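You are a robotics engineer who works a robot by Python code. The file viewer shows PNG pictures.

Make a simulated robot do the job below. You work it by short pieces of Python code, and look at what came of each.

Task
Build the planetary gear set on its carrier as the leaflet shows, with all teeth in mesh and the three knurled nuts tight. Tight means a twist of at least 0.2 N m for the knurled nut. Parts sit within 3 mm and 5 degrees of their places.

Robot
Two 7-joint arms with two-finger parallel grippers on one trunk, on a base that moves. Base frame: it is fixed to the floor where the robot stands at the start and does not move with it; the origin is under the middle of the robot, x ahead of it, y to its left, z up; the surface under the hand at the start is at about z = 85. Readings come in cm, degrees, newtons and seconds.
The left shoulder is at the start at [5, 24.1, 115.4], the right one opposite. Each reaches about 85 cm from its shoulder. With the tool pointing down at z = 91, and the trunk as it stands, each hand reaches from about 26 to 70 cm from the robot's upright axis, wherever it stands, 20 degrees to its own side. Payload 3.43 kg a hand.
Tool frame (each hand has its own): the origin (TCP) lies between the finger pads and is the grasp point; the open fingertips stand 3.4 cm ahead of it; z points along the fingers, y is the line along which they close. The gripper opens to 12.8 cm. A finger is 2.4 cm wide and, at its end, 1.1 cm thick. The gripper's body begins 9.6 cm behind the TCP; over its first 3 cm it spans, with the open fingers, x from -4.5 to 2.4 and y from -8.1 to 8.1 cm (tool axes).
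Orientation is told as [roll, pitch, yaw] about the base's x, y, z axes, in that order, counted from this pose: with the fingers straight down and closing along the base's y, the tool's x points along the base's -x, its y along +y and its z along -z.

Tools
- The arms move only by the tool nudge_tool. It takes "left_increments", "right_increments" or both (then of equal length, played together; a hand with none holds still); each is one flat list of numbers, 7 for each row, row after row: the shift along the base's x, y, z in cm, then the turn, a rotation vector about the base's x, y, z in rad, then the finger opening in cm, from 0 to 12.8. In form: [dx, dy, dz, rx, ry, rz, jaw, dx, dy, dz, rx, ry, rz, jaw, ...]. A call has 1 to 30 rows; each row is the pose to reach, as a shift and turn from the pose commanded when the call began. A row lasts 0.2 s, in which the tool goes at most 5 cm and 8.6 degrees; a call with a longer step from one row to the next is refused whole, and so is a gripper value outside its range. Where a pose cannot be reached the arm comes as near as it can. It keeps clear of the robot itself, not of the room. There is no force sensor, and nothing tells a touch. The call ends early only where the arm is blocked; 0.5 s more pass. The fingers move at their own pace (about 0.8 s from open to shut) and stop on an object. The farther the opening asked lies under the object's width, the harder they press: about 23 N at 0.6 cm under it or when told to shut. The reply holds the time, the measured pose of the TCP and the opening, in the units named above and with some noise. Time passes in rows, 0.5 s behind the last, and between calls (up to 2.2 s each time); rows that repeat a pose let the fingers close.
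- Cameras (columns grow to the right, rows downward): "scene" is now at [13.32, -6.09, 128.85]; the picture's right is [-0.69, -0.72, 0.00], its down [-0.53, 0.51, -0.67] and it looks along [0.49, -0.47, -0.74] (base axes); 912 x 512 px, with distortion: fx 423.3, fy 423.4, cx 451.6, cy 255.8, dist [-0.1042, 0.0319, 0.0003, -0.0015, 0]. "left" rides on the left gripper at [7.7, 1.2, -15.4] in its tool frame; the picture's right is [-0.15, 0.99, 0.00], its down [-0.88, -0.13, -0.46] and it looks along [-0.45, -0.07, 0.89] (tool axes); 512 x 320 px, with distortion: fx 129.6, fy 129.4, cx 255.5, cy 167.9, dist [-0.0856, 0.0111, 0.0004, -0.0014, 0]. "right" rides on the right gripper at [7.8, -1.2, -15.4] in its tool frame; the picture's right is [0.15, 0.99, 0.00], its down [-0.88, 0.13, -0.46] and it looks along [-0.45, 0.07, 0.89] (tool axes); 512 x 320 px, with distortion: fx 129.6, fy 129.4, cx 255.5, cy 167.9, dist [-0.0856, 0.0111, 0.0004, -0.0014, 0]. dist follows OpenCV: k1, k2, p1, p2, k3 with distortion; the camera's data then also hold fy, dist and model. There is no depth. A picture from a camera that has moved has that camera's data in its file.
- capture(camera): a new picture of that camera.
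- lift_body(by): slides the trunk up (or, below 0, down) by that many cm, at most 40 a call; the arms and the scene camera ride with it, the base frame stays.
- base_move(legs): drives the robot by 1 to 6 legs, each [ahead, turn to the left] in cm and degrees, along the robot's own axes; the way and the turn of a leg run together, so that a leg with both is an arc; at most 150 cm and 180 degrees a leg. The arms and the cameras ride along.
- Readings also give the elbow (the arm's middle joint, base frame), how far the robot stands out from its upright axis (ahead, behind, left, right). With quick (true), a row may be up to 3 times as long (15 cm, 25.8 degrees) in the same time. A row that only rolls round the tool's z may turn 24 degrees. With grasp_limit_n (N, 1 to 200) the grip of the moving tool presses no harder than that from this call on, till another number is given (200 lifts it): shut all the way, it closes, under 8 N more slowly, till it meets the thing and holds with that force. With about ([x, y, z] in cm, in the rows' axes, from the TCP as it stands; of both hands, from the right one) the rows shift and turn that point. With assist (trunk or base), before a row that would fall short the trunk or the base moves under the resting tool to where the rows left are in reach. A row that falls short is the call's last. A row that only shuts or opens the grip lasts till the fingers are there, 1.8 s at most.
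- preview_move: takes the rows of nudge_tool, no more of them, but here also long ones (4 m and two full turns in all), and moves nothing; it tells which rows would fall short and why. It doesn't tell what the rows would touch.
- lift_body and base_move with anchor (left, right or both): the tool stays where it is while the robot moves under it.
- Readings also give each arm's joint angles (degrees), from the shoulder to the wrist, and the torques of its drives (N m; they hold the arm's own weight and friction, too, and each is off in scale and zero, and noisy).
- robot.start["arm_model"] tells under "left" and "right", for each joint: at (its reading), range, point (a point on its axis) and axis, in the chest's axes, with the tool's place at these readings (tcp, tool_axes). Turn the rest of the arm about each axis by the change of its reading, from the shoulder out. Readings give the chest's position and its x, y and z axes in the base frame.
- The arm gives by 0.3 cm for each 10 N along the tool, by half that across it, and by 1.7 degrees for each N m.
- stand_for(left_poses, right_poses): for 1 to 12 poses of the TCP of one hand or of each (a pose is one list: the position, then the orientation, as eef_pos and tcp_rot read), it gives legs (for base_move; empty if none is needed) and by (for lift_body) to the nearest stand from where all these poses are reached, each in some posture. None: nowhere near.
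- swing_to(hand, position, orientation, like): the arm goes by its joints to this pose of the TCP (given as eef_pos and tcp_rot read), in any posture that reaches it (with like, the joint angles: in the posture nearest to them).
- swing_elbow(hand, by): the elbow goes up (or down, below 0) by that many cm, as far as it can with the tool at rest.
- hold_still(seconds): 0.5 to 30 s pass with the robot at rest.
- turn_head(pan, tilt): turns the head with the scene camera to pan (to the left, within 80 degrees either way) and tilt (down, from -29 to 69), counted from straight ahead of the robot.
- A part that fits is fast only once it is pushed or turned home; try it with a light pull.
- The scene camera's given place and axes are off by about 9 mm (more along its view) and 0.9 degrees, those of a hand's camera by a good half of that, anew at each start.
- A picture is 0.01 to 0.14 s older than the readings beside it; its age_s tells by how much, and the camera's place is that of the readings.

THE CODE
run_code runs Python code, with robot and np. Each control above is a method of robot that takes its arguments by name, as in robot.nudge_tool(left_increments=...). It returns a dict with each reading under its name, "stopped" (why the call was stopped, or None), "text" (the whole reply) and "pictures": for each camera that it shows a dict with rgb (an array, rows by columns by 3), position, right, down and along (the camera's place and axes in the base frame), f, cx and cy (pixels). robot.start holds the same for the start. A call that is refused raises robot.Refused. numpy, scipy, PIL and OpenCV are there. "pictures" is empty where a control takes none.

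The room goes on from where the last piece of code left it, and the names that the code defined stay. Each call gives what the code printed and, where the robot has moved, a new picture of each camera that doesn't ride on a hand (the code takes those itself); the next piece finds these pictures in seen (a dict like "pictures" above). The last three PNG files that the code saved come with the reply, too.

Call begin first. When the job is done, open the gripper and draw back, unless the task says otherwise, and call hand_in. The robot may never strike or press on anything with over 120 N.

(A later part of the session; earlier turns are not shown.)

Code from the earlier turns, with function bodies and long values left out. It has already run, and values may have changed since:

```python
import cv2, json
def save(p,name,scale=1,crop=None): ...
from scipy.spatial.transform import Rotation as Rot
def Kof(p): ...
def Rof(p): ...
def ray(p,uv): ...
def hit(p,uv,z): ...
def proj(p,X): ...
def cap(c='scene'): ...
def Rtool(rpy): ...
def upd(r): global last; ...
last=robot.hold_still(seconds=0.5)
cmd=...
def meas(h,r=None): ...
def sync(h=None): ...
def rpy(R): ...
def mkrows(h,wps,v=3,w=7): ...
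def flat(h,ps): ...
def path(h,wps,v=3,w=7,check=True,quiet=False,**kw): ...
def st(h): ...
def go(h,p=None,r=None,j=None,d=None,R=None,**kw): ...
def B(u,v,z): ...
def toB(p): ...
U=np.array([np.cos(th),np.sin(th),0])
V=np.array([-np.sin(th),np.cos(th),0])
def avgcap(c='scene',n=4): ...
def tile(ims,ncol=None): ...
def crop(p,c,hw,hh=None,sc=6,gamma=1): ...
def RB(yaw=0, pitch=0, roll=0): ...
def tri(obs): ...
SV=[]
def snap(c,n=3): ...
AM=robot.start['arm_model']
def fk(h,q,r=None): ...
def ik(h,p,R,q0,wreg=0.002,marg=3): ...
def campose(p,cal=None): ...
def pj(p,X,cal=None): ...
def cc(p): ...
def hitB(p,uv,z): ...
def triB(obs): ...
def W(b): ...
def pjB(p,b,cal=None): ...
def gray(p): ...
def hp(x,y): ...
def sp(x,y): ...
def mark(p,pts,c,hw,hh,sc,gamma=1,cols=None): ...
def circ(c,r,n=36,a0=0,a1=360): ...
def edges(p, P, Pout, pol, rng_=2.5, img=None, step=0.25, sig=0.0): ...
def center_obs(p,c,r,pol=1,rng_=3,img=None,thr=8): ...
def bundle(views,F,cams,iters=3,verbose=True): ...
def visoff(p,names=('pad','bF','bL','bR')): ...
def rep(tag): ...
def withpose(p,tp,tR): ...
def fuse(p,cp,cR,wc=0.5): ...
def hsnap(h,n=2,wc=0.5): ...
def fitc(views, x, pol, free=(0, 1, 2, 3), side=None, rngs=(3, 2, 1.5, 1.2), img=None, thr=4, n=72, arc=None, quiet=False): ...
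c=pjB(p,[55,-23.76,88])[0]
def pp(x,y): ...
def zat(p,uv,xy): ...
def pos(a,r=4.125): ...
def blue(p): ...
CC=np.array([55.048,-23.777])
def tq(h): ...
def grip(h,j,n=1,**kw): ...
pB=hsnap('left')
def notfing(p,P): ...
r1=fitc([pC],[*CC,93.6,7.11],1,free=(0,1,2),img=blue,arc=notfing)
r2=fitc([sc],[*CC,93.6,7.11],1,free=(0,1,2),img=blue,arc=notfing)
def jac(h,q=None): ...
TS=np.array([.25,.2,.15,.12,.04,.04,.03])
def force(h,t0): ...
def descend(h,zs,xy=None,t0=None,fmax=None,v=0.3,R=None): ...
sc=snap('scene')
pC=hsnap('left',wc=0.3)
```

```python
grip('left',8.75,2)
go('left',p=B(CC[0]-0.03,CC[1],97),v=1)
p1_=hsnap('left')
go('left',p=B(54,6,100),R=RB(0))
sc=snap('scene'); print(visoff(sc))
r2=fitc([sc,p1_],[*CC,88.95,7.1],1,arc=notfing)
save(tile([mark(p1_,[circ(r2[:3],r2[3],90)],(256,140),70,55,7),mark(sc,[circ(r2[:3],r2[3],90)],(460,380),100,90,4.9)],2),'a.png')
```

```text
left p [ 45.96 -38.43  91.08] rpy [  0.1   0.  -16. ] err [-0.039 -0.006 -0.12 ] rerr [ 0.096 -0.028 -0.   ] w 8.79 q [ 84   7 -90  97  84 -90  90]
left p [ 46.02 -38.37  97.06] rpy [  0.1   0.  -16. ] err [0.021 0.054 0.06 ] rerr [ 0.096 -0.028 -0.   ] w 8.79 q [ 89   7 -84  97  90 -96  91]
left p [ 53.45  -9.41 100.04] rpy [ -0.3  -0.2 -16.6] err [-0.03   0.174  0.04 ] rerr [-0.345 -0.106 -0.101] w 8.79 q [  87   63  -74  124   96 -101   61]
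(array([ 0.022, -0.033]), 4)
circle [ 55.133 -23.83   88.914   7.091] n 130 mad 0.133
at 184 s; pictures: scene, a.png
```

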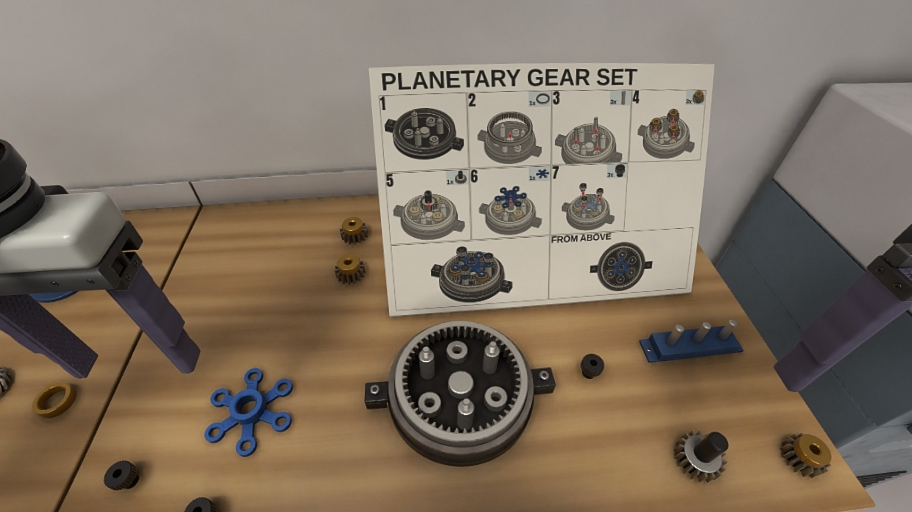

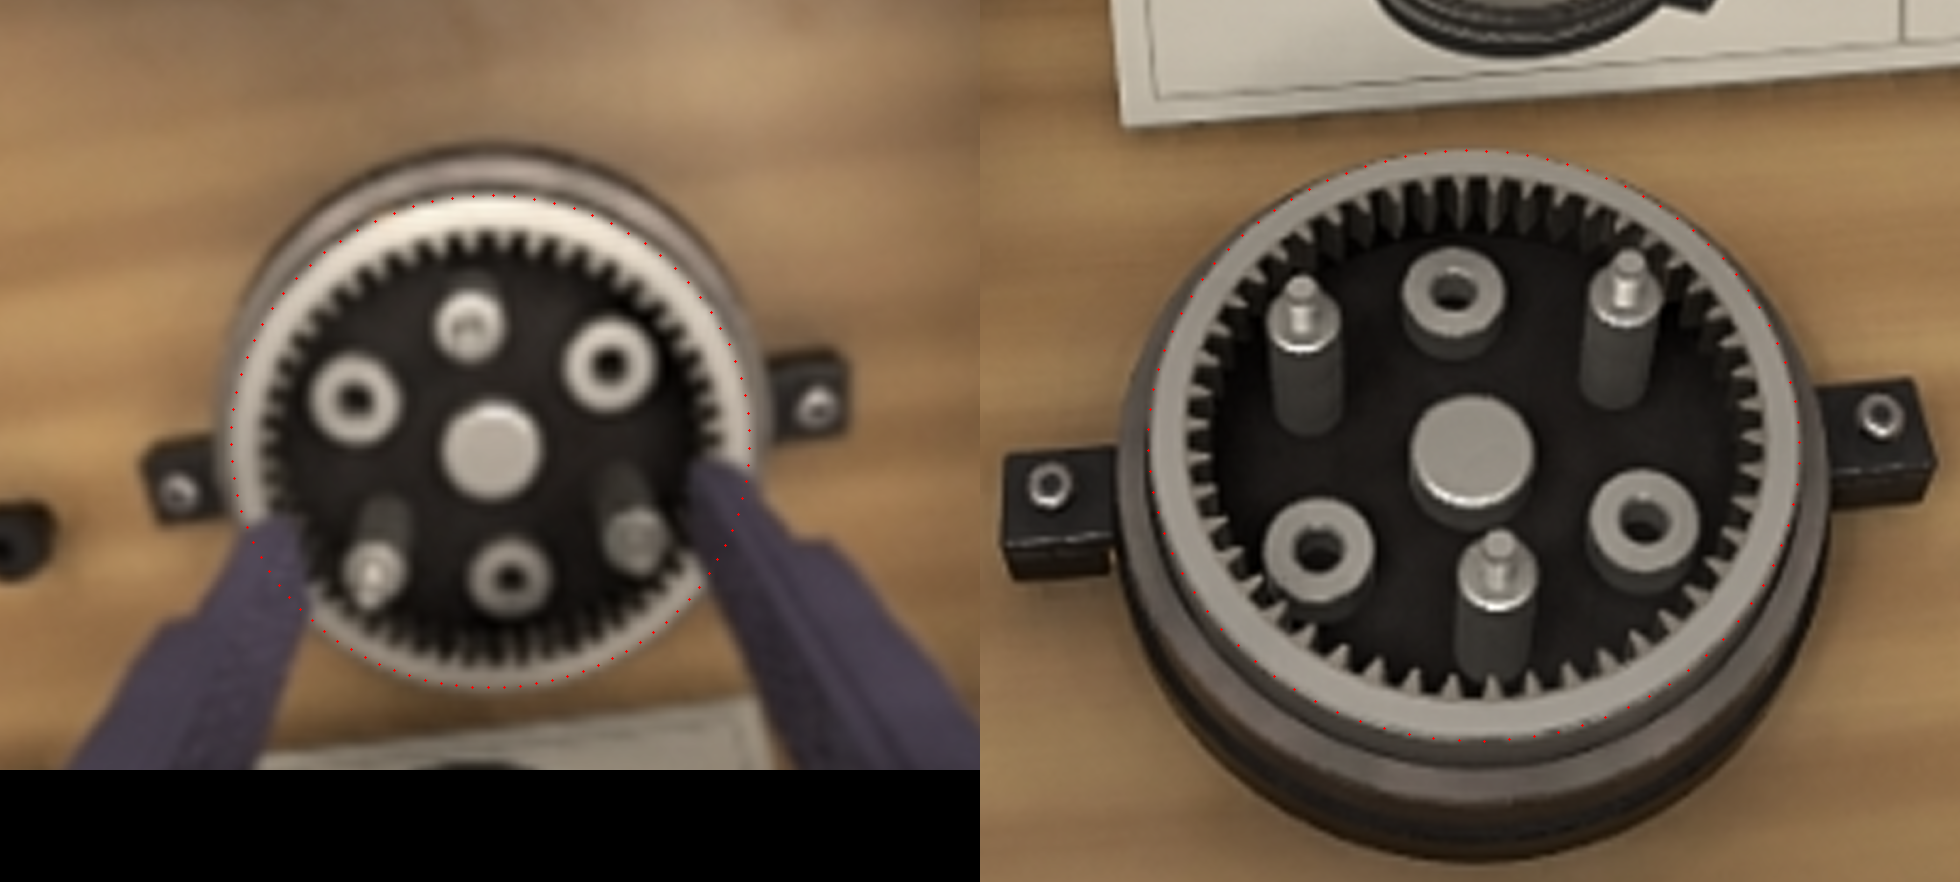

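```python
for uv in [(680,329),(707,326),(733,323)]: print(hitB(sc,uv,89.3))
PV=[]
grip('right',9)
for u,v,z,y in [(57,-54,96,0),(57,-54,96,90),(56,-52,96,-70),(54,-54,96,170)]:
    go('right',p=B(u,v,z),R=RB(y)); PV.append(hsnap('right'))
c=[57.5,-54,88]
save(tile([crop(p,pjB(p,c)[0],45,35,10) for p in PV],2),'a.png')
save(crop(sc,pjB(sc,c)[0],70,45,12),'b.png')
```

```text
[ 58.383 -50.341  89.3  ]
[ 58.453 -53.956  89.3  ]
[ 58.532 -57.547  89.3  ]
right p [ 28.23 -66.68 103.96] rpy [  0.2   0.1 -16.6] err [ 0.029  0.079 -0.04 ] rerr [ 0.22   0.039 -0.1  ] w 9.0 q [  95   89  -73  131  105 -106   45]
right p [ 39.4  -68.    95.92] rpy [  0.2   0.2 -16.6] err [ 0.084 -0.035 -0.08 ] rerr [ 0.249  0.135 -0.1  ] w 9.0 q [ 84  71 -80 114  90 -95  42]
right p [ 39.33 -67.96  96.03] rpy [-0.1 -0.3 73.6] err [0.014 0.005 0.03 ] rerr [ 0.259 -0.181  0.1  ] w 9.0 q [ 81  71 -76 114  90 -96 -48]
right p [ 38.95 -65.73  95.95] rpy [  0.1   0.1 -86.8] err [ 0.025  0.033 -0.05 ] rerr [ 0.106 -0.094 -0.3  ] w 9.0 q [ 76  69 -70 117  89 -98 117]
Traceback (most recent call last):
  File "code32", line 6, in <module>
    go('right',p=B(u,v,z),R=RB(y)); PV.append(hsnap('right'))
    ~~^^^^^^^^^^^^^^^^^^^^^^^^^^^^
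  File "code6", line 49, in go
    return path(h,[wp],**kw)
  File "code6", line 31, in path
    raise RuntimeError('PREVIEW '+t)
RuntimeError: PREVIEW right hand would fall short: row 9, 10, 11, 12, 13, 14, 15, 16, 17, 18 (row 9: joint 7 at its end (1 is at the shoulder); short by 0.1 cm and 3.0 degrees; another posture of the arm reaches the last pose; with assist the robot looks for a place from which the rows are in reach)
at 194 s; pictures: scene
```

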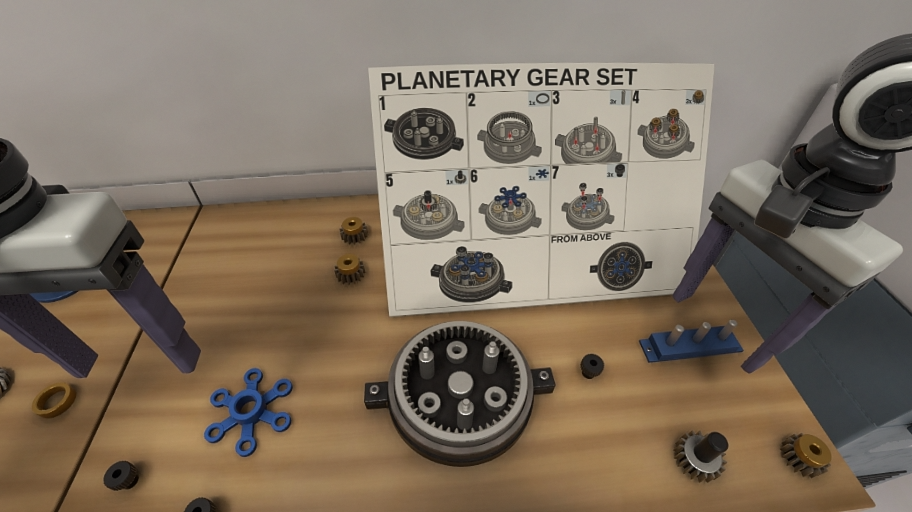

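```python
path('right',[dict(p=B(56,-54,96),R=RB(45)),dict(p=B(56,-54,96),R=RB(160))]); PV.append(hsnap('right'))
go('right',p=B(58,-54,96),R=RB(45)); PV.append(hsnap('right'))
c=[58.4,-54,88]
save(tile([crop(p,pjB(p,c)[0],32,32,10) for p in PV],3),'a.png')
save(crop(sc,pjB(sc,c)[0],70,45,12),'b.png')
```

```text
Traceback (most recent call last):
  File "code33", line 2, in <module>
    path('right',[dict(p=B(56,-54,96),R=RB(45)),dict(p=B(56,-54,96),R=RB(160))]); PV.append(hsnap('right'))
    ~~~~^^^^^^^^^^^^^^^^^^^^^^^^^^^^^^^^^^^^^^^^^^^^^^^^^^^^^^^^^^^^^^^^^^^^^^^^
  File "code6", line 31, in path
    raise RuntimeError('PREVIEW '+t)
RuntimeError: PREVIEW right hand would fall short: row 27, 28, 29, 30 (row 27: joint 7 at its end (1 is at the shoulder); short by 0.0 cm and 117.0 degrees; another posture of the arm reaches the last pose; with assist the robot looks for a place from which the rows are in reach)
at 194 s; pictures: scene
```

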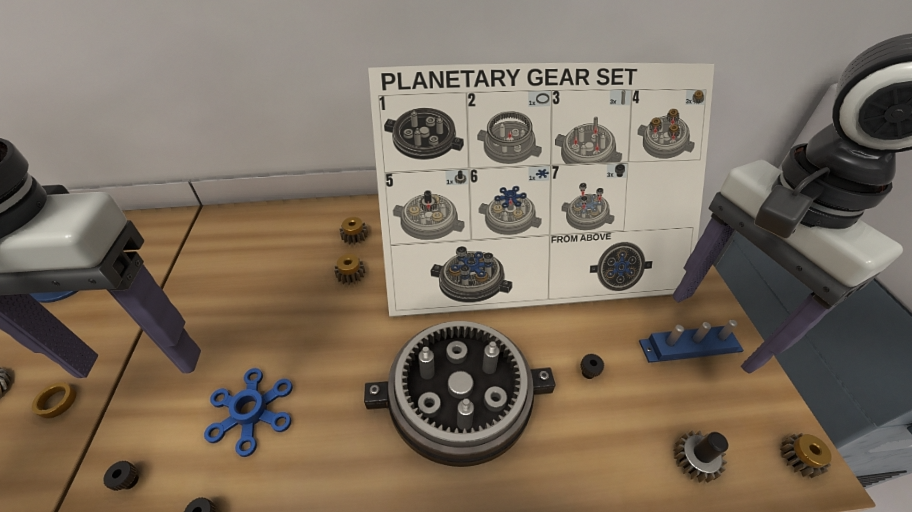

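```python
go('right',p=B(58,-54,96),R=RB(45)); PV.append(hsnap('right'))
go('right',p=B(56,-54,96),R=RB(150)); PV.append(hsnap('right'))
go('right',p=B(58,-54,98),R=RB(0))
c=[58.4,-54,88]
save(tile([crop(p,pjB(p,c)[0],32,32,10) for p in PV],3),'a.png')
save(crop(sc,pjB(sc,c)[0],70,45,12),'b.png')
```

```text
right p [ 40.31 -68.25  95.97] rpy [ 0.  -0.2 28.7] err [ 0.035 -0.001 -0.03 ] rerr [ 0.096 -0.176  0.2  ] w 9.0 q [ 73  69 -67 112  87 -99  -4]
right p [ 38.32 -67.69  95.81] rpy [  0.   -0.1 133.8] err [-0.037 -0.009 -0.19 ] rerr [0.072 0.069 0.3  ] w 9.0 q [  71   71  -64  116   88  -99 -108]
right p [ 40.29 -68.22  98.06] rpy [  0.1   0.  -16.6] err [0.015 0.029 0.06 ] rerr [ 0.096 -0.028 -0.1  ] w 9.0 q [  69   67  -58  112   87 -105   42]
at 206 s; pictures: scene, a.png, b.png
```

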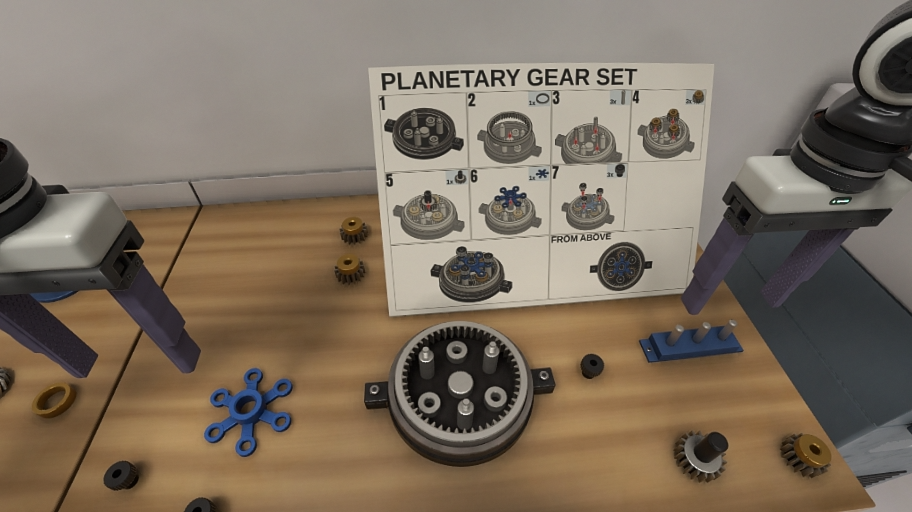

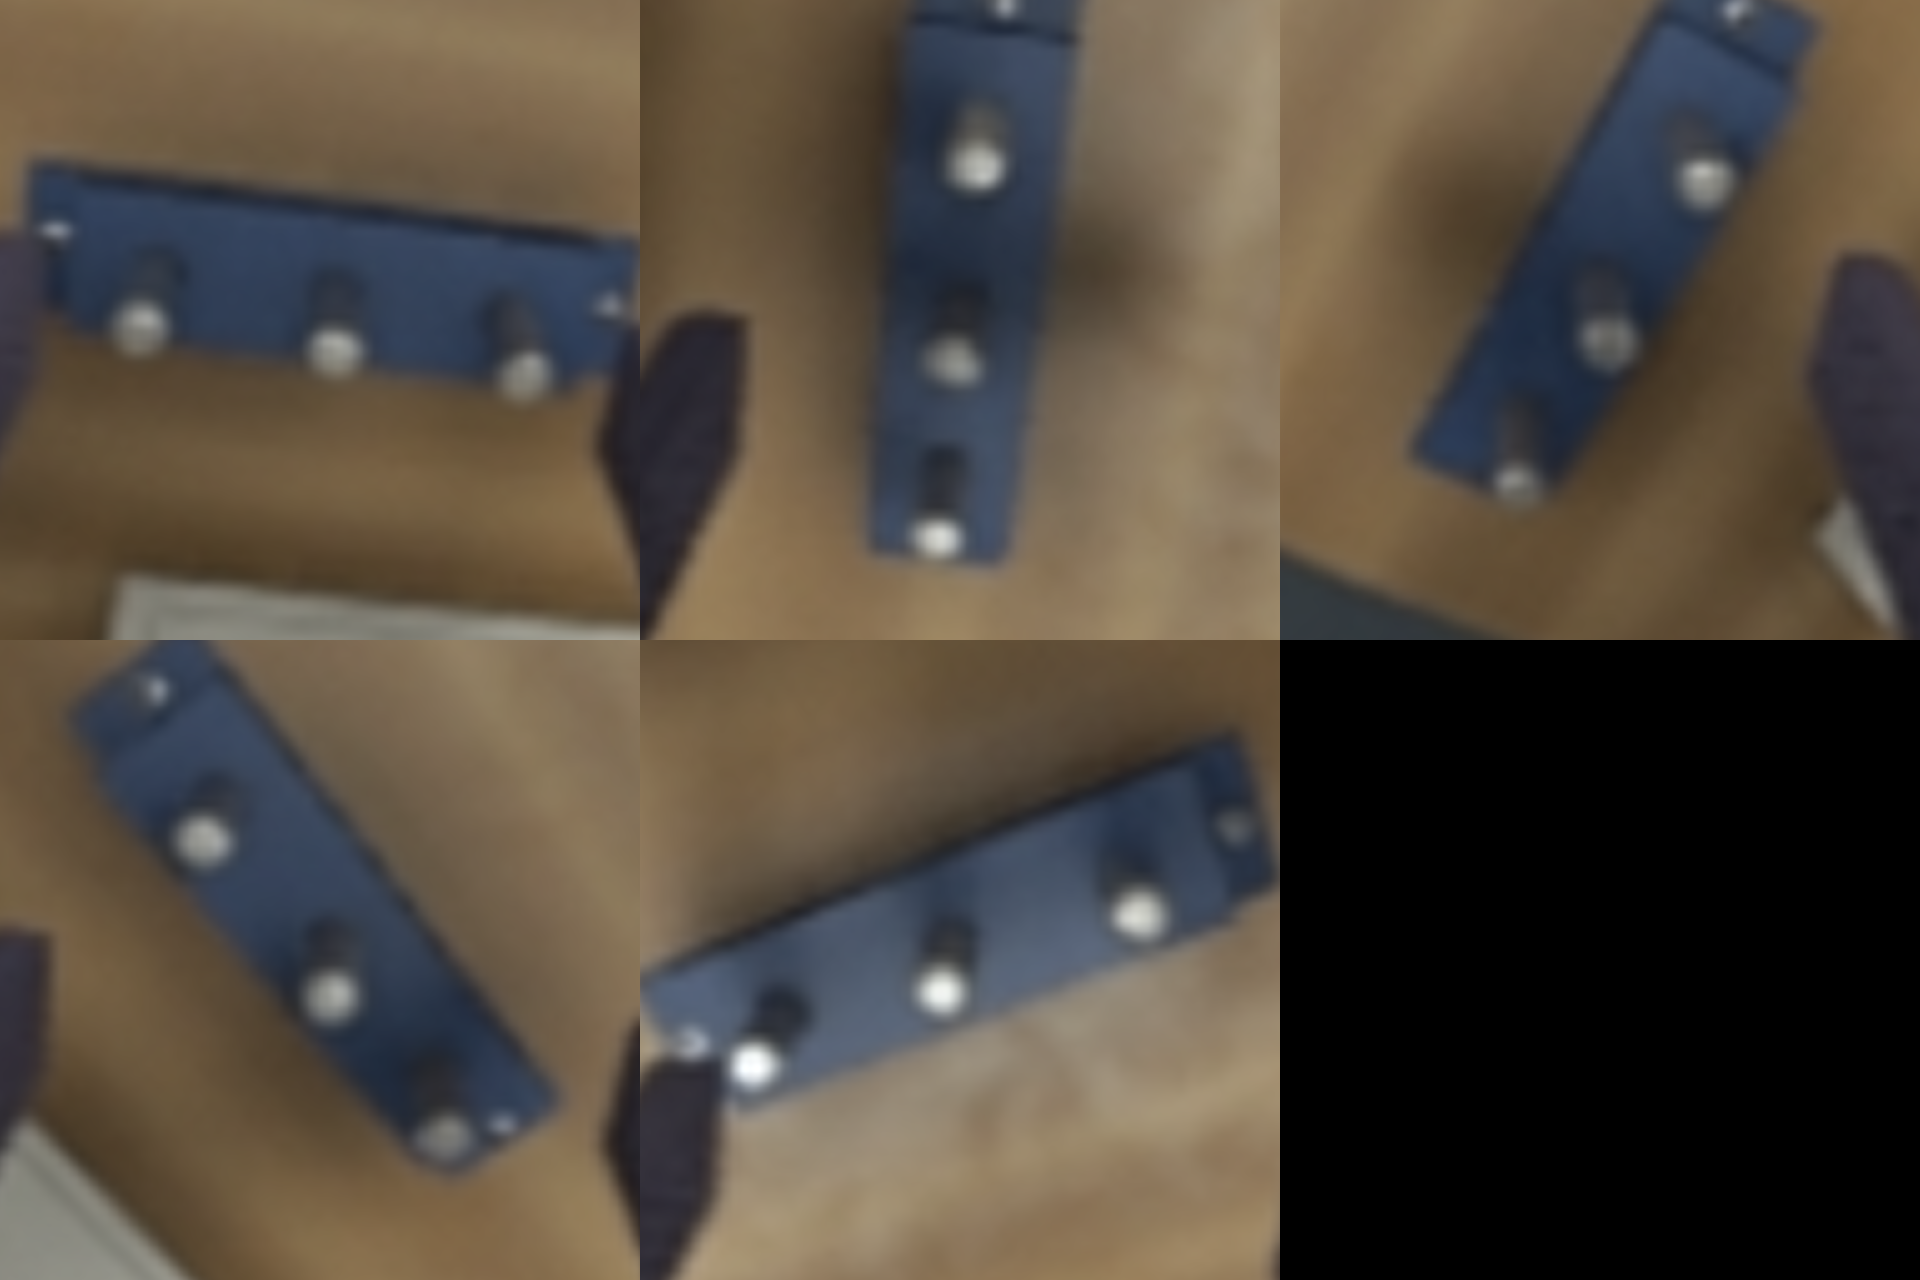

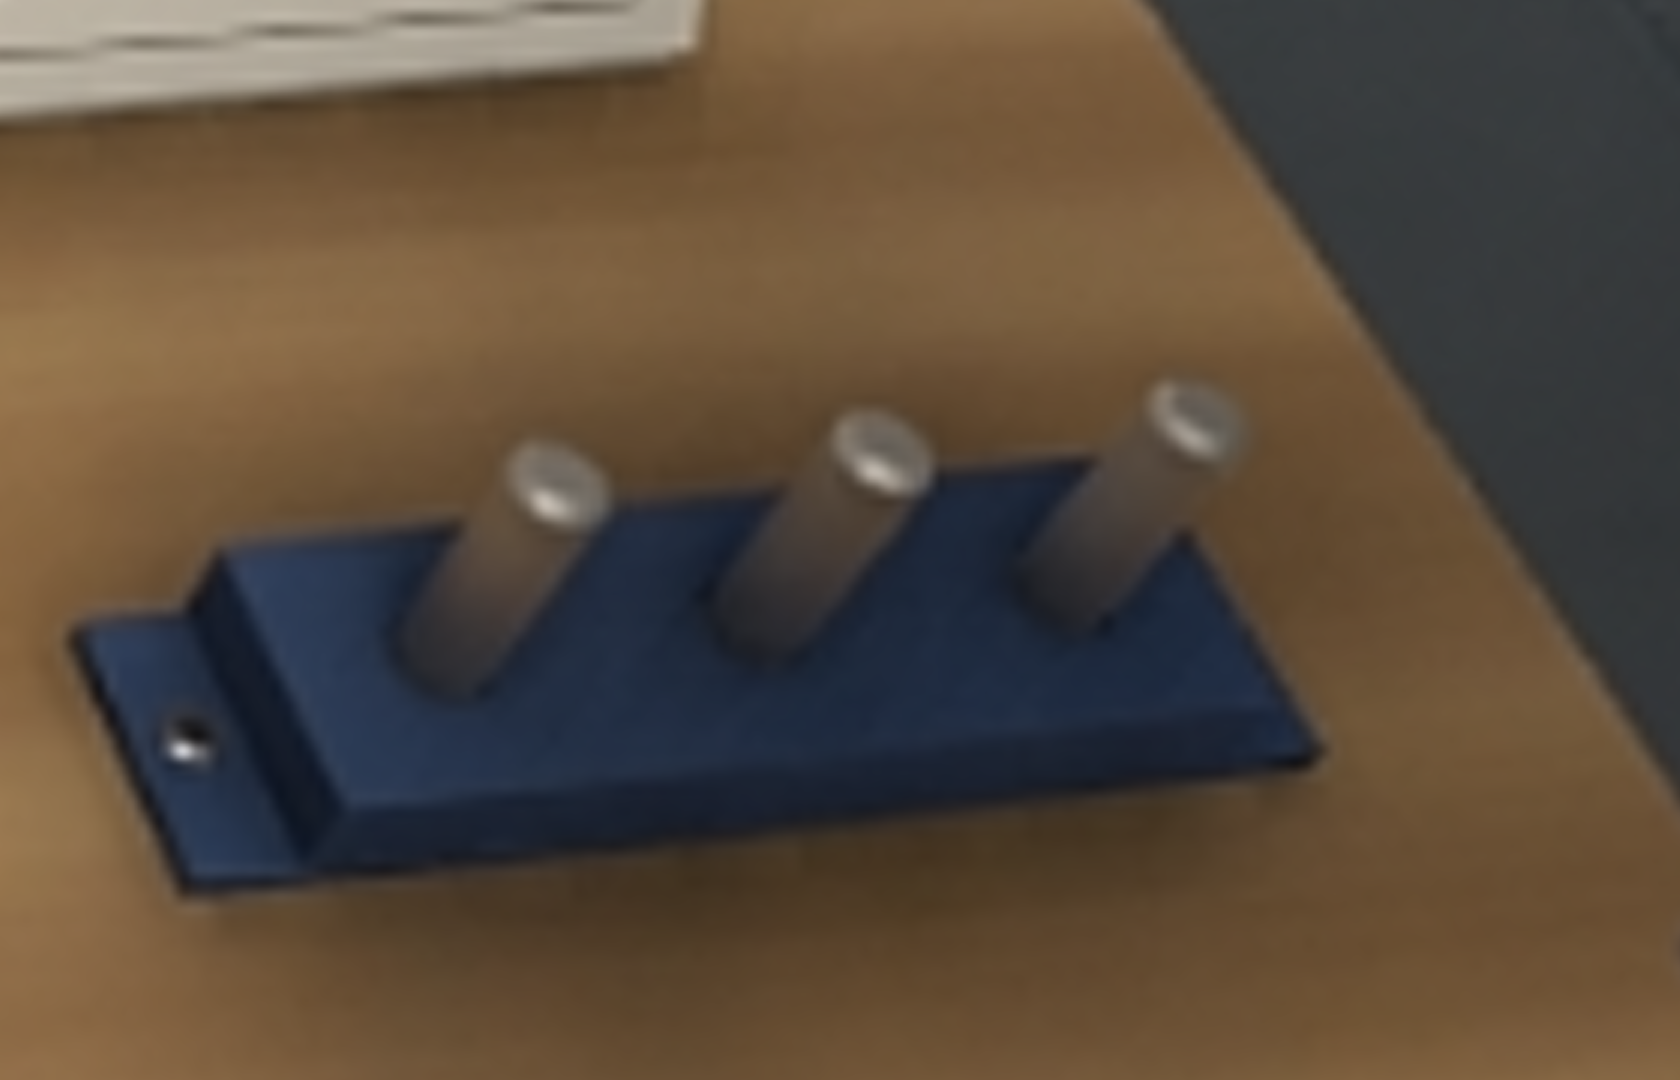

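```python
PIN=[]
for v in [-50.34,-53.95,-57.55]:
    x=fitc(PV,[58.4,v,89.3,.42],1,rngs=(2.5,2,1.5,1.2),n=24)
    x2=fitc(PV+[sc,SV[0],SV[2]],x,1,rngs=(1.5,1.2),n=24); PIN.append(x)
c0=pjB(sc,c)[0]
def pp(x,y): return (c0[0]-70+x/12,c0[1]-45+y/12)
for k,(a,b) in enumerate([((558,485),(447,658)),((882,452),(762,622)),((1197,420),(1066,594))]):
    print(zat(sc,pp(*a),PIN[k][:2]),zat(sc,pp(*b),PIN[k][:2]))
save(tile([mark(p,[circ(x[:3],x[3],12) for x in PIN],pjB(p,c)[0],32,32,10) for p in PV],3),'a.png')
```

```text
circle [ 58.304 -50.132  89.59    0.416] n 120 mad 0.172
circle [ 58.317 -50.136  89.615   0.447] n 190 mad 0.214
circle [ 58.388 -53.718  89.468   0.433] n 119 mad 0.205
circle [ 58.42  -53.742  89.571   0.486] n 183 mad 0.211
circle [ 58.358 -57.329  89.567   0.382] n 107 mad 0.2
circle [ 58.417 -57.331  89.565   0.424] n 156 mad 0.254
[ 58.343 -50.098  89.626] [ 58.294 -50.14   86.591]
[ 58.405 -53.706  89.587] [ 58.352 -53.746  86.604]
[ 58.432 -57.278  89.592] [ 58.359 -57.329  86.554]
at 206 s; pictures: a.png
```

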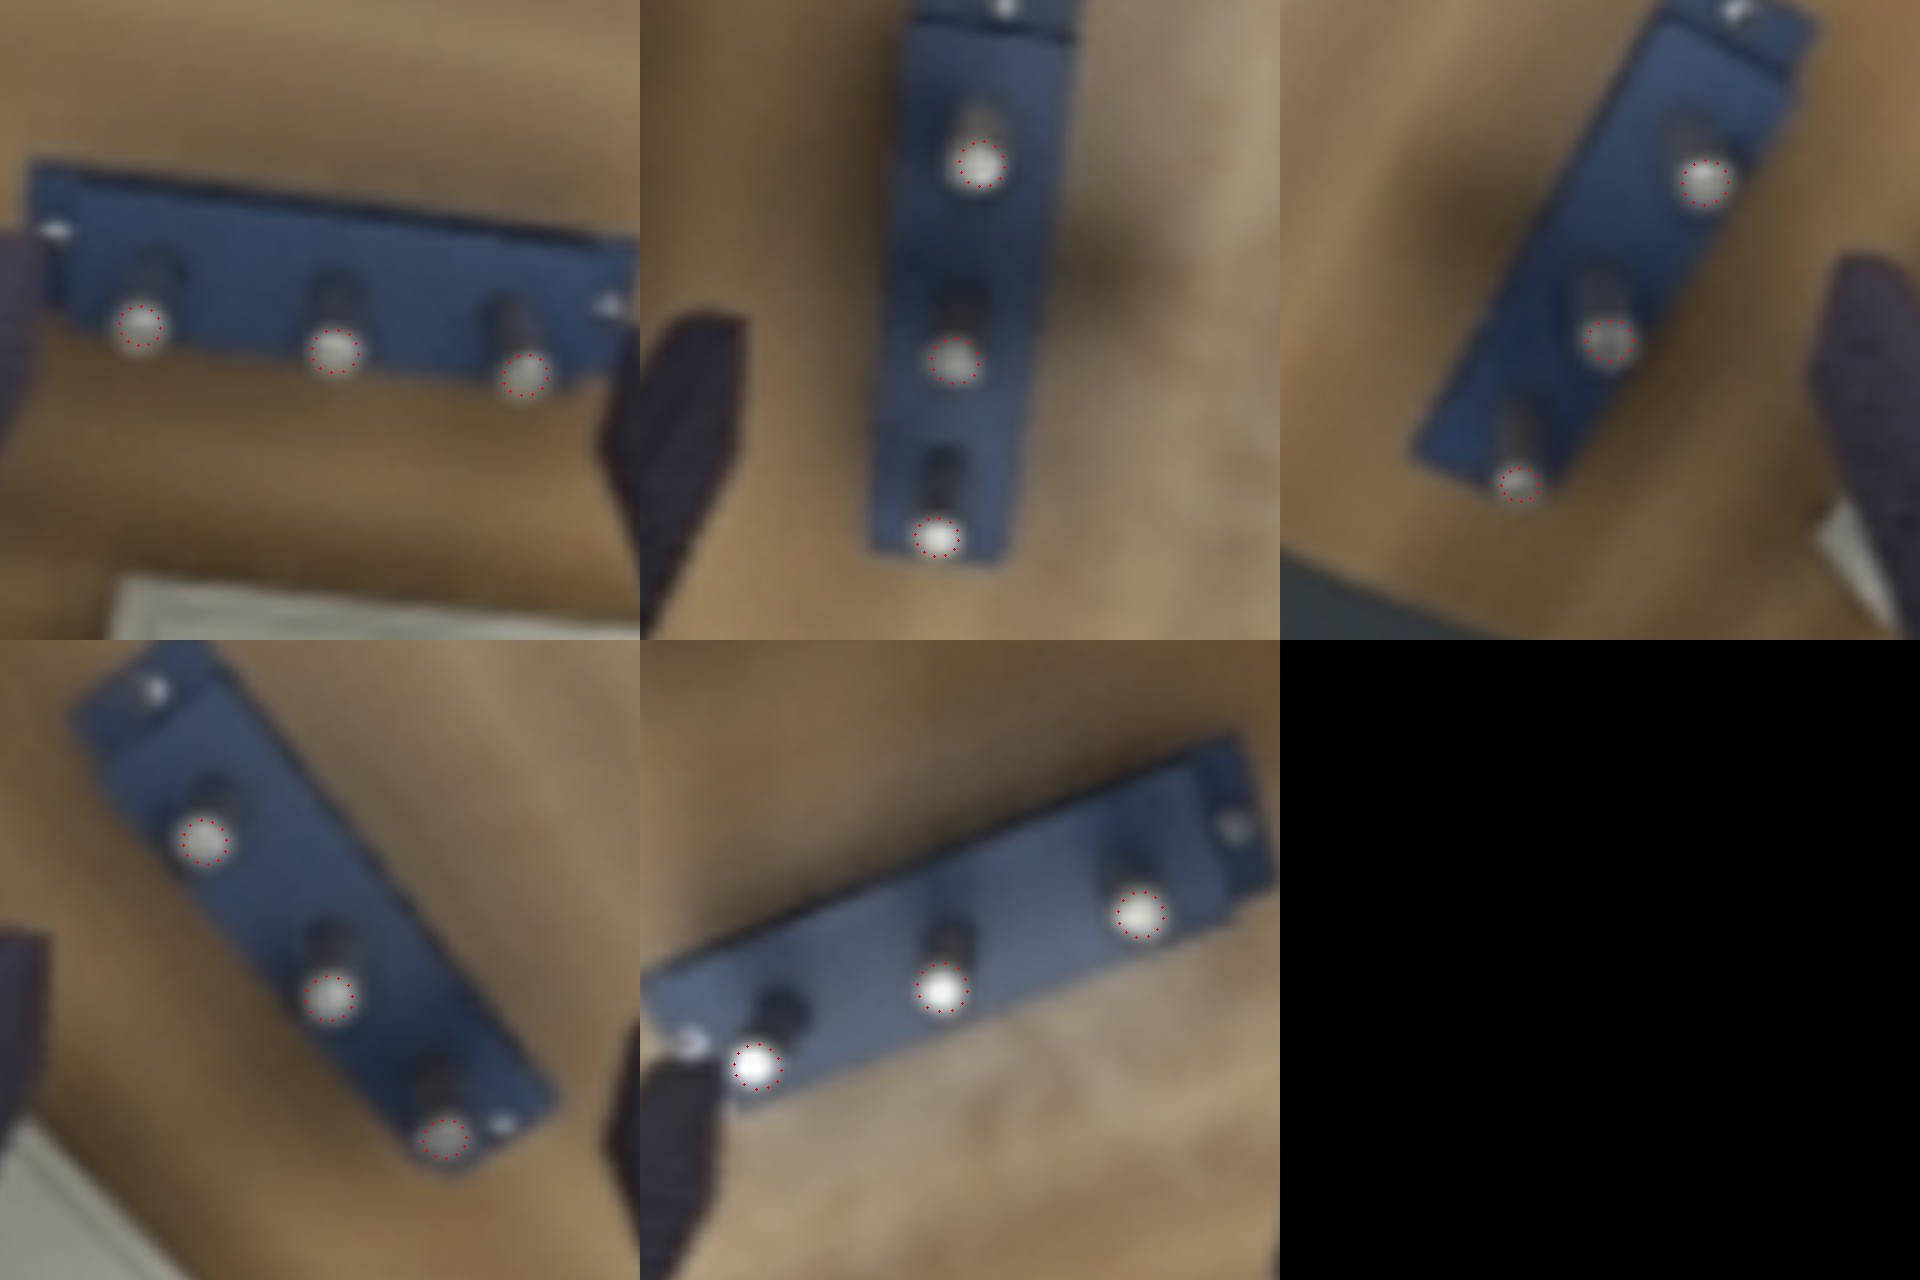

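```python
PINS=[(58.33,-50.13),(58.37,-53.73),(58.40,-57.33)]
def pickpin(k):
    go('right',p=B(*PINS[k],95),R=RB(0),j=2.4,n=4)
    go('right',p=B(*PINS[k],92.5),v=1,quiet=True)
    go('right',p=B(*PINS[k],91.4),v=.5); t0=tq('right')
    grip('right',0,3); print('F',force('right',t0))
    t0,_=descend('right',[91.8,92.4,93.2])
    go('right',p=B(*PINS[k],98),v=1.5)
pickpin(0)
pA=hsnap('right'); sc=snap('scene')
save(tile([crop(pA,(256,165),40,40,12),crop(sc,pjB(sc,[*PINS[0],93])[0],60,60,8)],2),'a.png')
```

```text
right p [ 41.62 -64.51  95.05] rpy [  0.1  -0.1 -16.3] err [-0.07   0.122  0.05 ] rerr [ 0.068 -0.124  0.2  ] w 2.4 q [  67   62  -60  113   84 -102   47]
right p [ 41.7  -64.7   91.41] rpy [  0.1   0.  -16.3] err [ 0.01  -0.068  0.01 ] rerr [ 0.096 -0.028  0.2  ] w 2.4 q [ 63  62 -62 113  80 -98  47]
right p [ 41.8  -64.77  91.42] rpy [  0.1  -0.1 -16.3] err [ 0.11  -0.138  0.02 ] rerr [ 0.068 -0.124  0.2  ] w 0.84 q [ 63  62 -62 113  80 -98  46]
F [ 0.252 -0.086 -0.426 -0.013]
z 91.80 err [-0.02 -0.01 -0.01] F [0. 0. 0. 0.] w 0.84
z 92.40 err [-0.06  0.02  0.03] F [-0.22  0.03  0.53 -0.01] w 0.84
z 93.20 err [-0.02 -0.04 -0.03] F [-0.08 -0.02  0.16 -0.01] w 0.84
right p [ 41.7  -64.63  98.03] rpy [  0.1  -0.1 -16.3] err [0.01  0.002 0.03 ] rerr [ 0.068 -0.124  0.2  ] w 0.0 q [  70   61  -58  113   86 -107   48]
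at 215 s; pictures: scene, a.png
```

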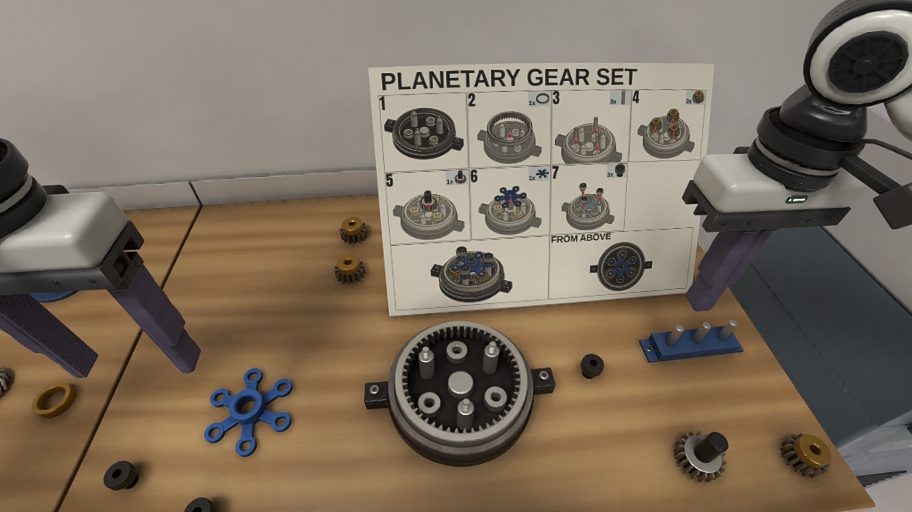

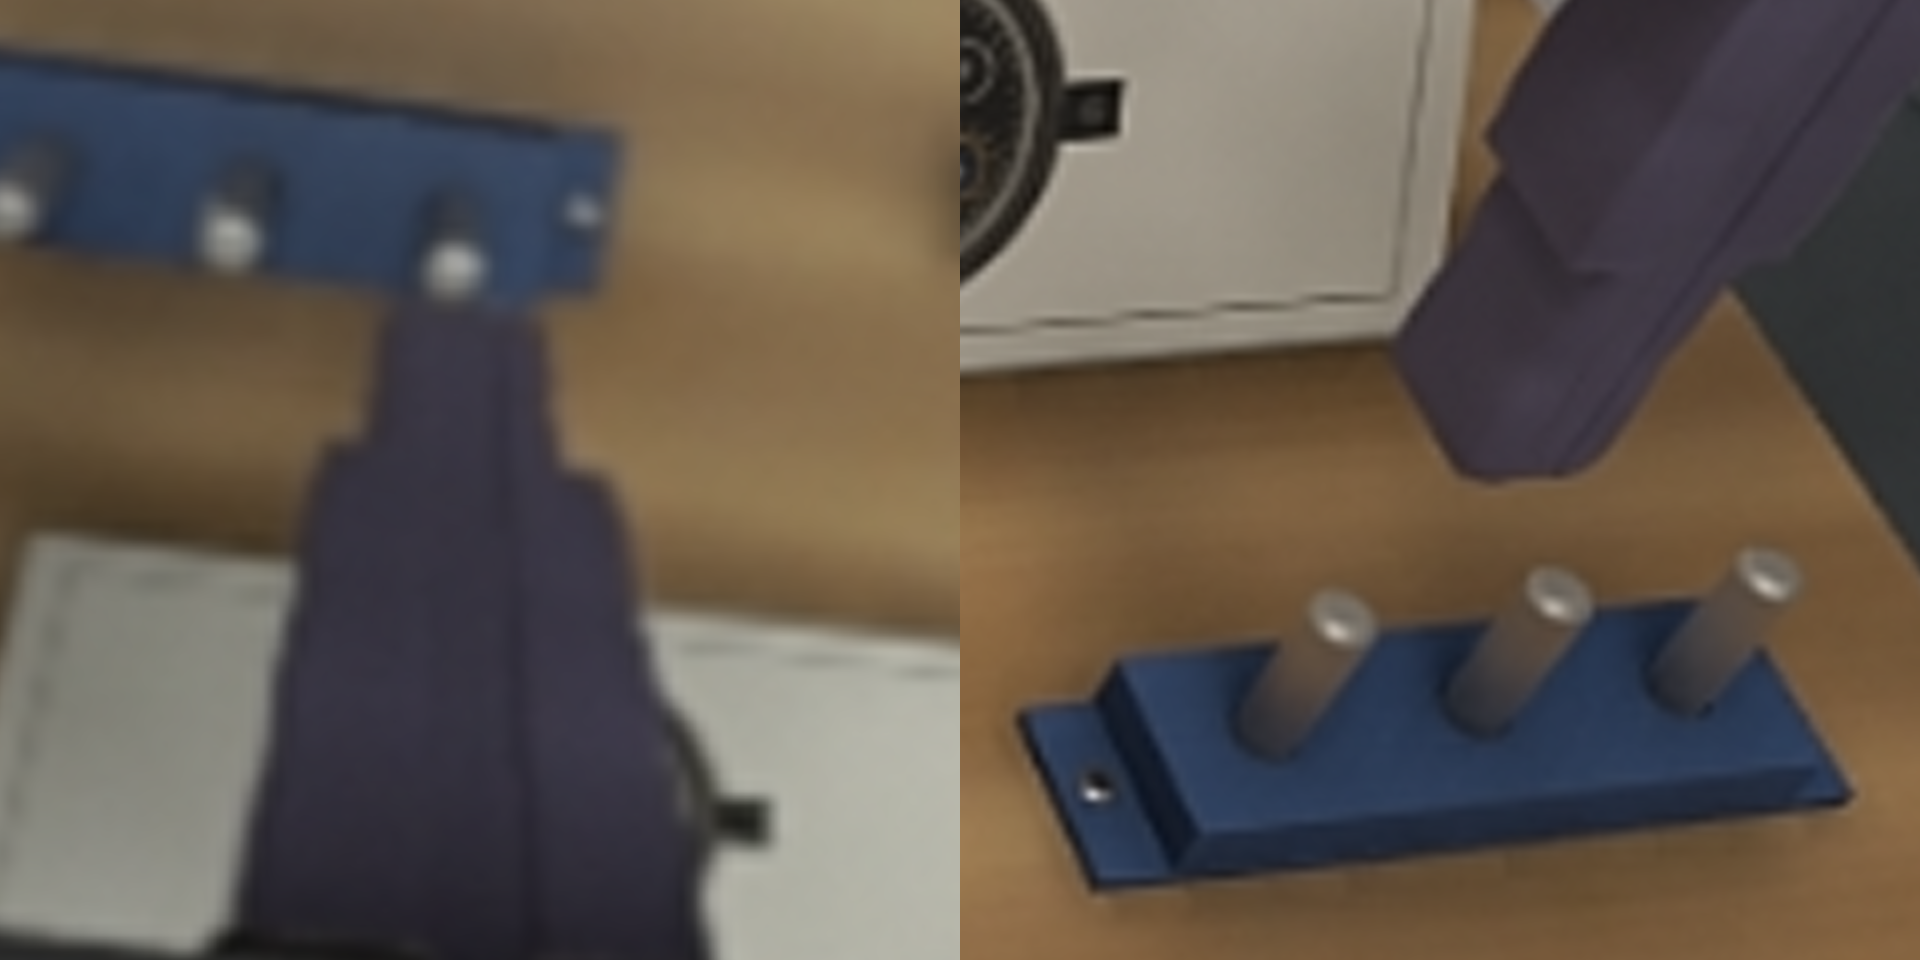

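```python
def toolpts(h,P,pose=None):
    p,R=pose or (cmd[h]['p'],cmd[h]['R']); return toB(p+np.asarray(P,float)@R.T)
def rect(z,hx,y0,y1):
    t=np.linspace(0,1,10); return np.vstack([np.c_[-hx+2*hx*t,0*t+y0,0*t+z],np.c_[-hx+2*hx*t,0*t+y1,0*t+z],np.c_[0*t-hx,y0+(y1-y0)*t,0*t+z],np.c_[0*t+hx,y0+(y1-y0)*t,0*t+z]])
P=[toolpts('right',rect(3.4,1.2,-1.1,1.1)),toolpts('right',rect(0,1.2,-1.1,1.1))]
a=[mark(pA,P,(256,165),40,40,12,.6,[(255,0,0),(0,255,0)]),mark(sc,P,pjB(sc,[*PINS[0],96])[0],40,40,12,.6,[(255,0,0),(0,255,0)])]
save(tile(a,2),'a.png')
print(last['text'])
```

```text
t: 214.6
left_eef_pos: [53.45, -9.46, 100.03]
left_tcp_rot: [-0.1, -0.2, -16.5]
left_gripper_width: 8.79
left_joint angles: [86.7, 62.8, -74.2, 123.7, 95.9, -101.4, 61.5]
left_joint torques: [10.91, 1.02, 5.84, -0.33, 0.17, 0.12, -0.01]
left_elbow: [45.28, 18.62, 117.46]
right_eef_pos: [41.7, -64.63, 98.03]
right_tcp_rot: [0.1, -0.1, -16.3]
right_gripper_width: 0.0
right_joint angles: [69.6, 60.9, -57.7, 112.8, 86.2, -106.7, 47.9]
right_joint torques: [13.3, 1.92, 8.11, -0.66, 0.16, -0.12, -0.08]
right_elbow: [16.17, -78.14, 113.1]
right joints allow a turn about the tool's z of: [120.0, -220.0]
trunk travel left (down, up): [-35.0, 5.1]
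robot x, y, heading: [10.7, -23.9, -16.8]
stands out: [46.2, 28.0, 57.3, 57.5]
chest position: [10.74, -23.65, 117.81]
chest axes: [[0.9571, -0.2899, -0.0001], [0.2899, 0.9571, 0.0], [0.0001, 0.0, 1.0]]
head pan, tilt: [-5.0, 45.9]
at 215 s; pictures: a.png
```

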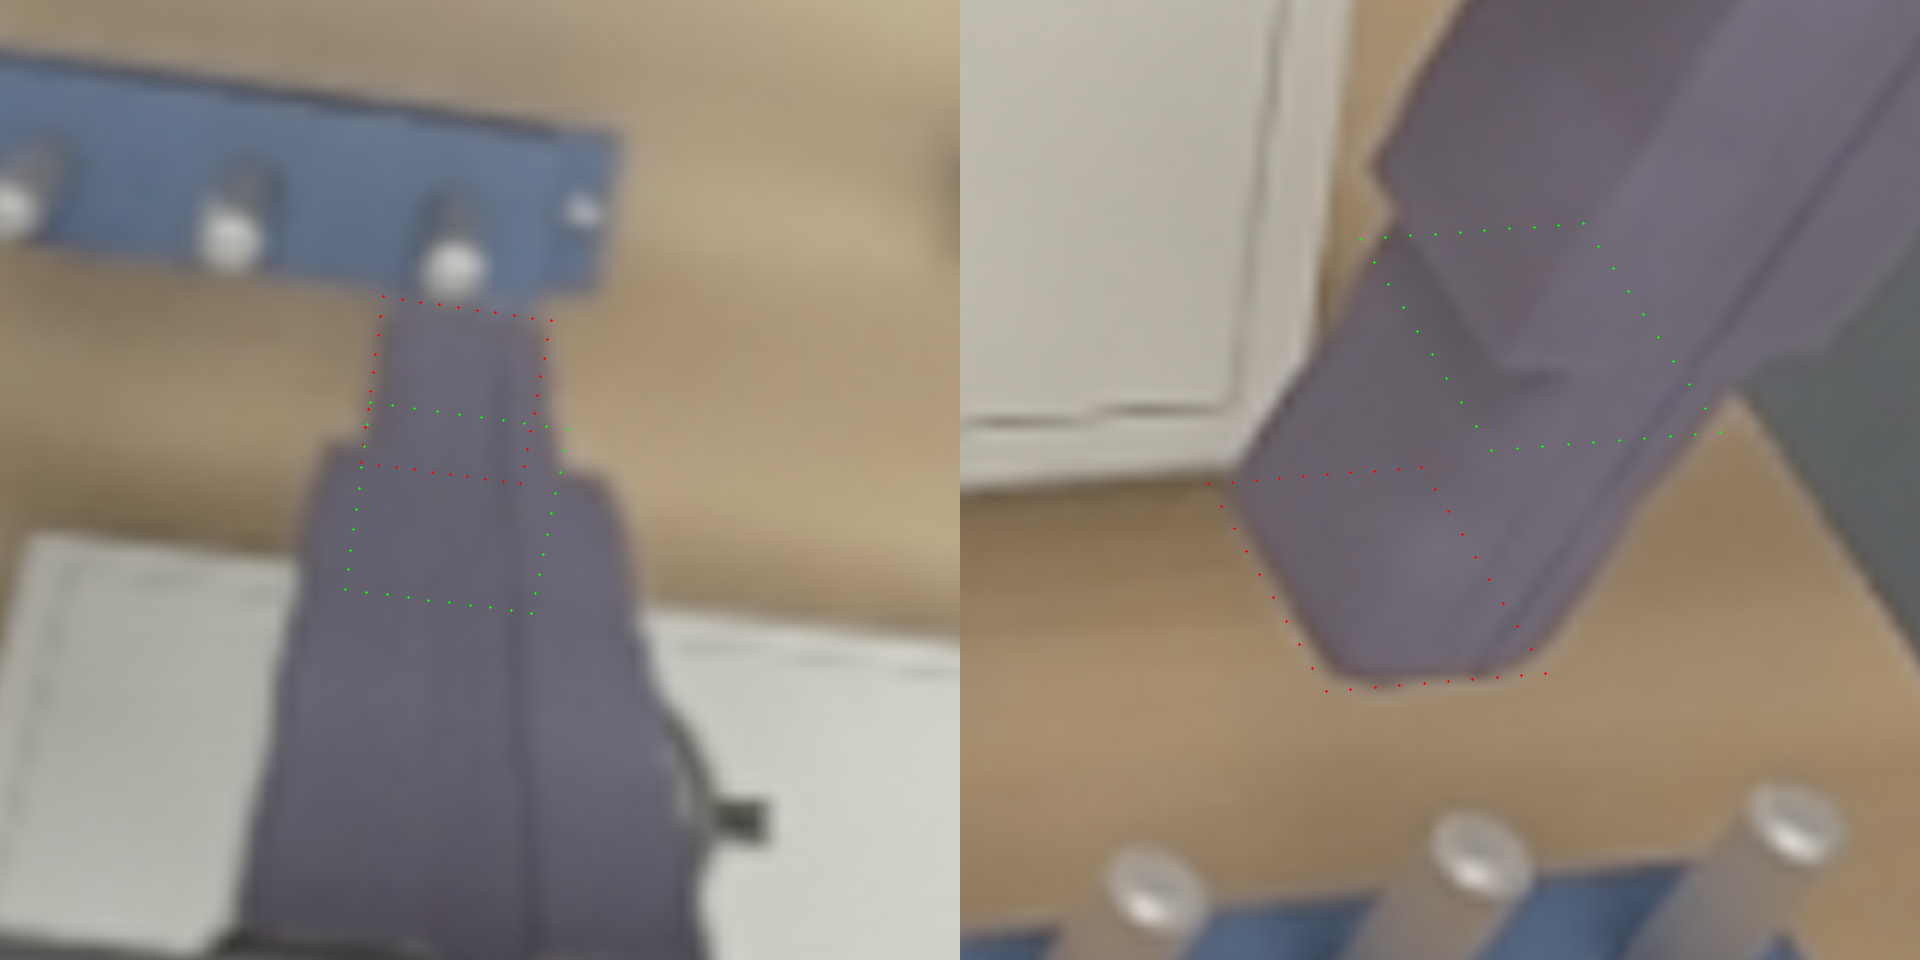

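```python
go('right',p=B(*PINS[0],94.5),j=2.4,n=4)
go('right',p=B(*PINS[0],92),v=1,quiet=True)
go('right',p=B(*PINS[0],90.9),v=.5); t0=tq('right')
ims=[]
def look(c,hw=32,scl=7.5):
    a=hsnap('right',1); s_=snap('scene',1); return np.vstack([crop(a,(256,158),hw*.6,hw*.6,scl/.6,.7)[:int(2*hw*scl),:int(2*hw*scl)],crop(s_,pjB(s_,c)[0],hw,hw,scl,.7)])
cc_=[*PINS[0],89]
ims.append(look(cc_))
grip('right',0,3); print('F',force('right',t0)); ims.append(look(cc_))
descend('right',[91.1,91.4],t0=t0); ims.append(look(cc_))
descend('right',[91.9],t0=t0); upd(robot.hold_still(seconds=1)); st('right'); ims.append(look(cc_))
save(tile(ims,4),'a.png')
```

```text
right p [ 41.72 -64.54  94.56] rpy [  0.1  -0.1 -16.3] err [0.03  0.092 0.06 ] rerr [ 0.068 -0.124  0.2  ] w 2.39 q [  65   62  -59  113   83 -102   47]
right p [ 41.69 -64.67  90.94] rpy [  0.1  -0.1 -16.3] err [-0.    -0.038  0.04 ] rerr [ 0.068 -0.124  0.2  ] w 2.39 q [ 63  62 -64 113  80 -97  46]
right p [ 41.69 -64.68  90.94] rpy [  0.1  -0.1 -16.3] err [-0.    -0.048  0.04 ] rerr [ 0.068 -0.124  0.2  ] w 0.84 q [ 63  62 -64 113  80 -97  46]
F [ 0.459  0.052 -0.304  0.009]
z 91.10 err [-0.   -0.07  0.02] F [ 0.98 -0.04 -1.97  0.03] w 0.84
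z 91.40 err [ 0.02 -0.1   0.02] F [ 0.79  0.06 -1.25  0.02] w 0.84
z 91.90 err [ 0.07 -0.02  0.  ] F [ 0.9  -0.05 -1.74  0.02] w 0.84
right p [ 41.75 -64.67  91.91] rpy [ -0.1  -0.1 -16.3] err [ 0.06  -0.038  0.01 ] rerr [-0.124 -0.068  0.2  ] w 0.84 q [ 64  62 -63 113  81 -98  47]
at 222 s; pictures: scene, a.png
```

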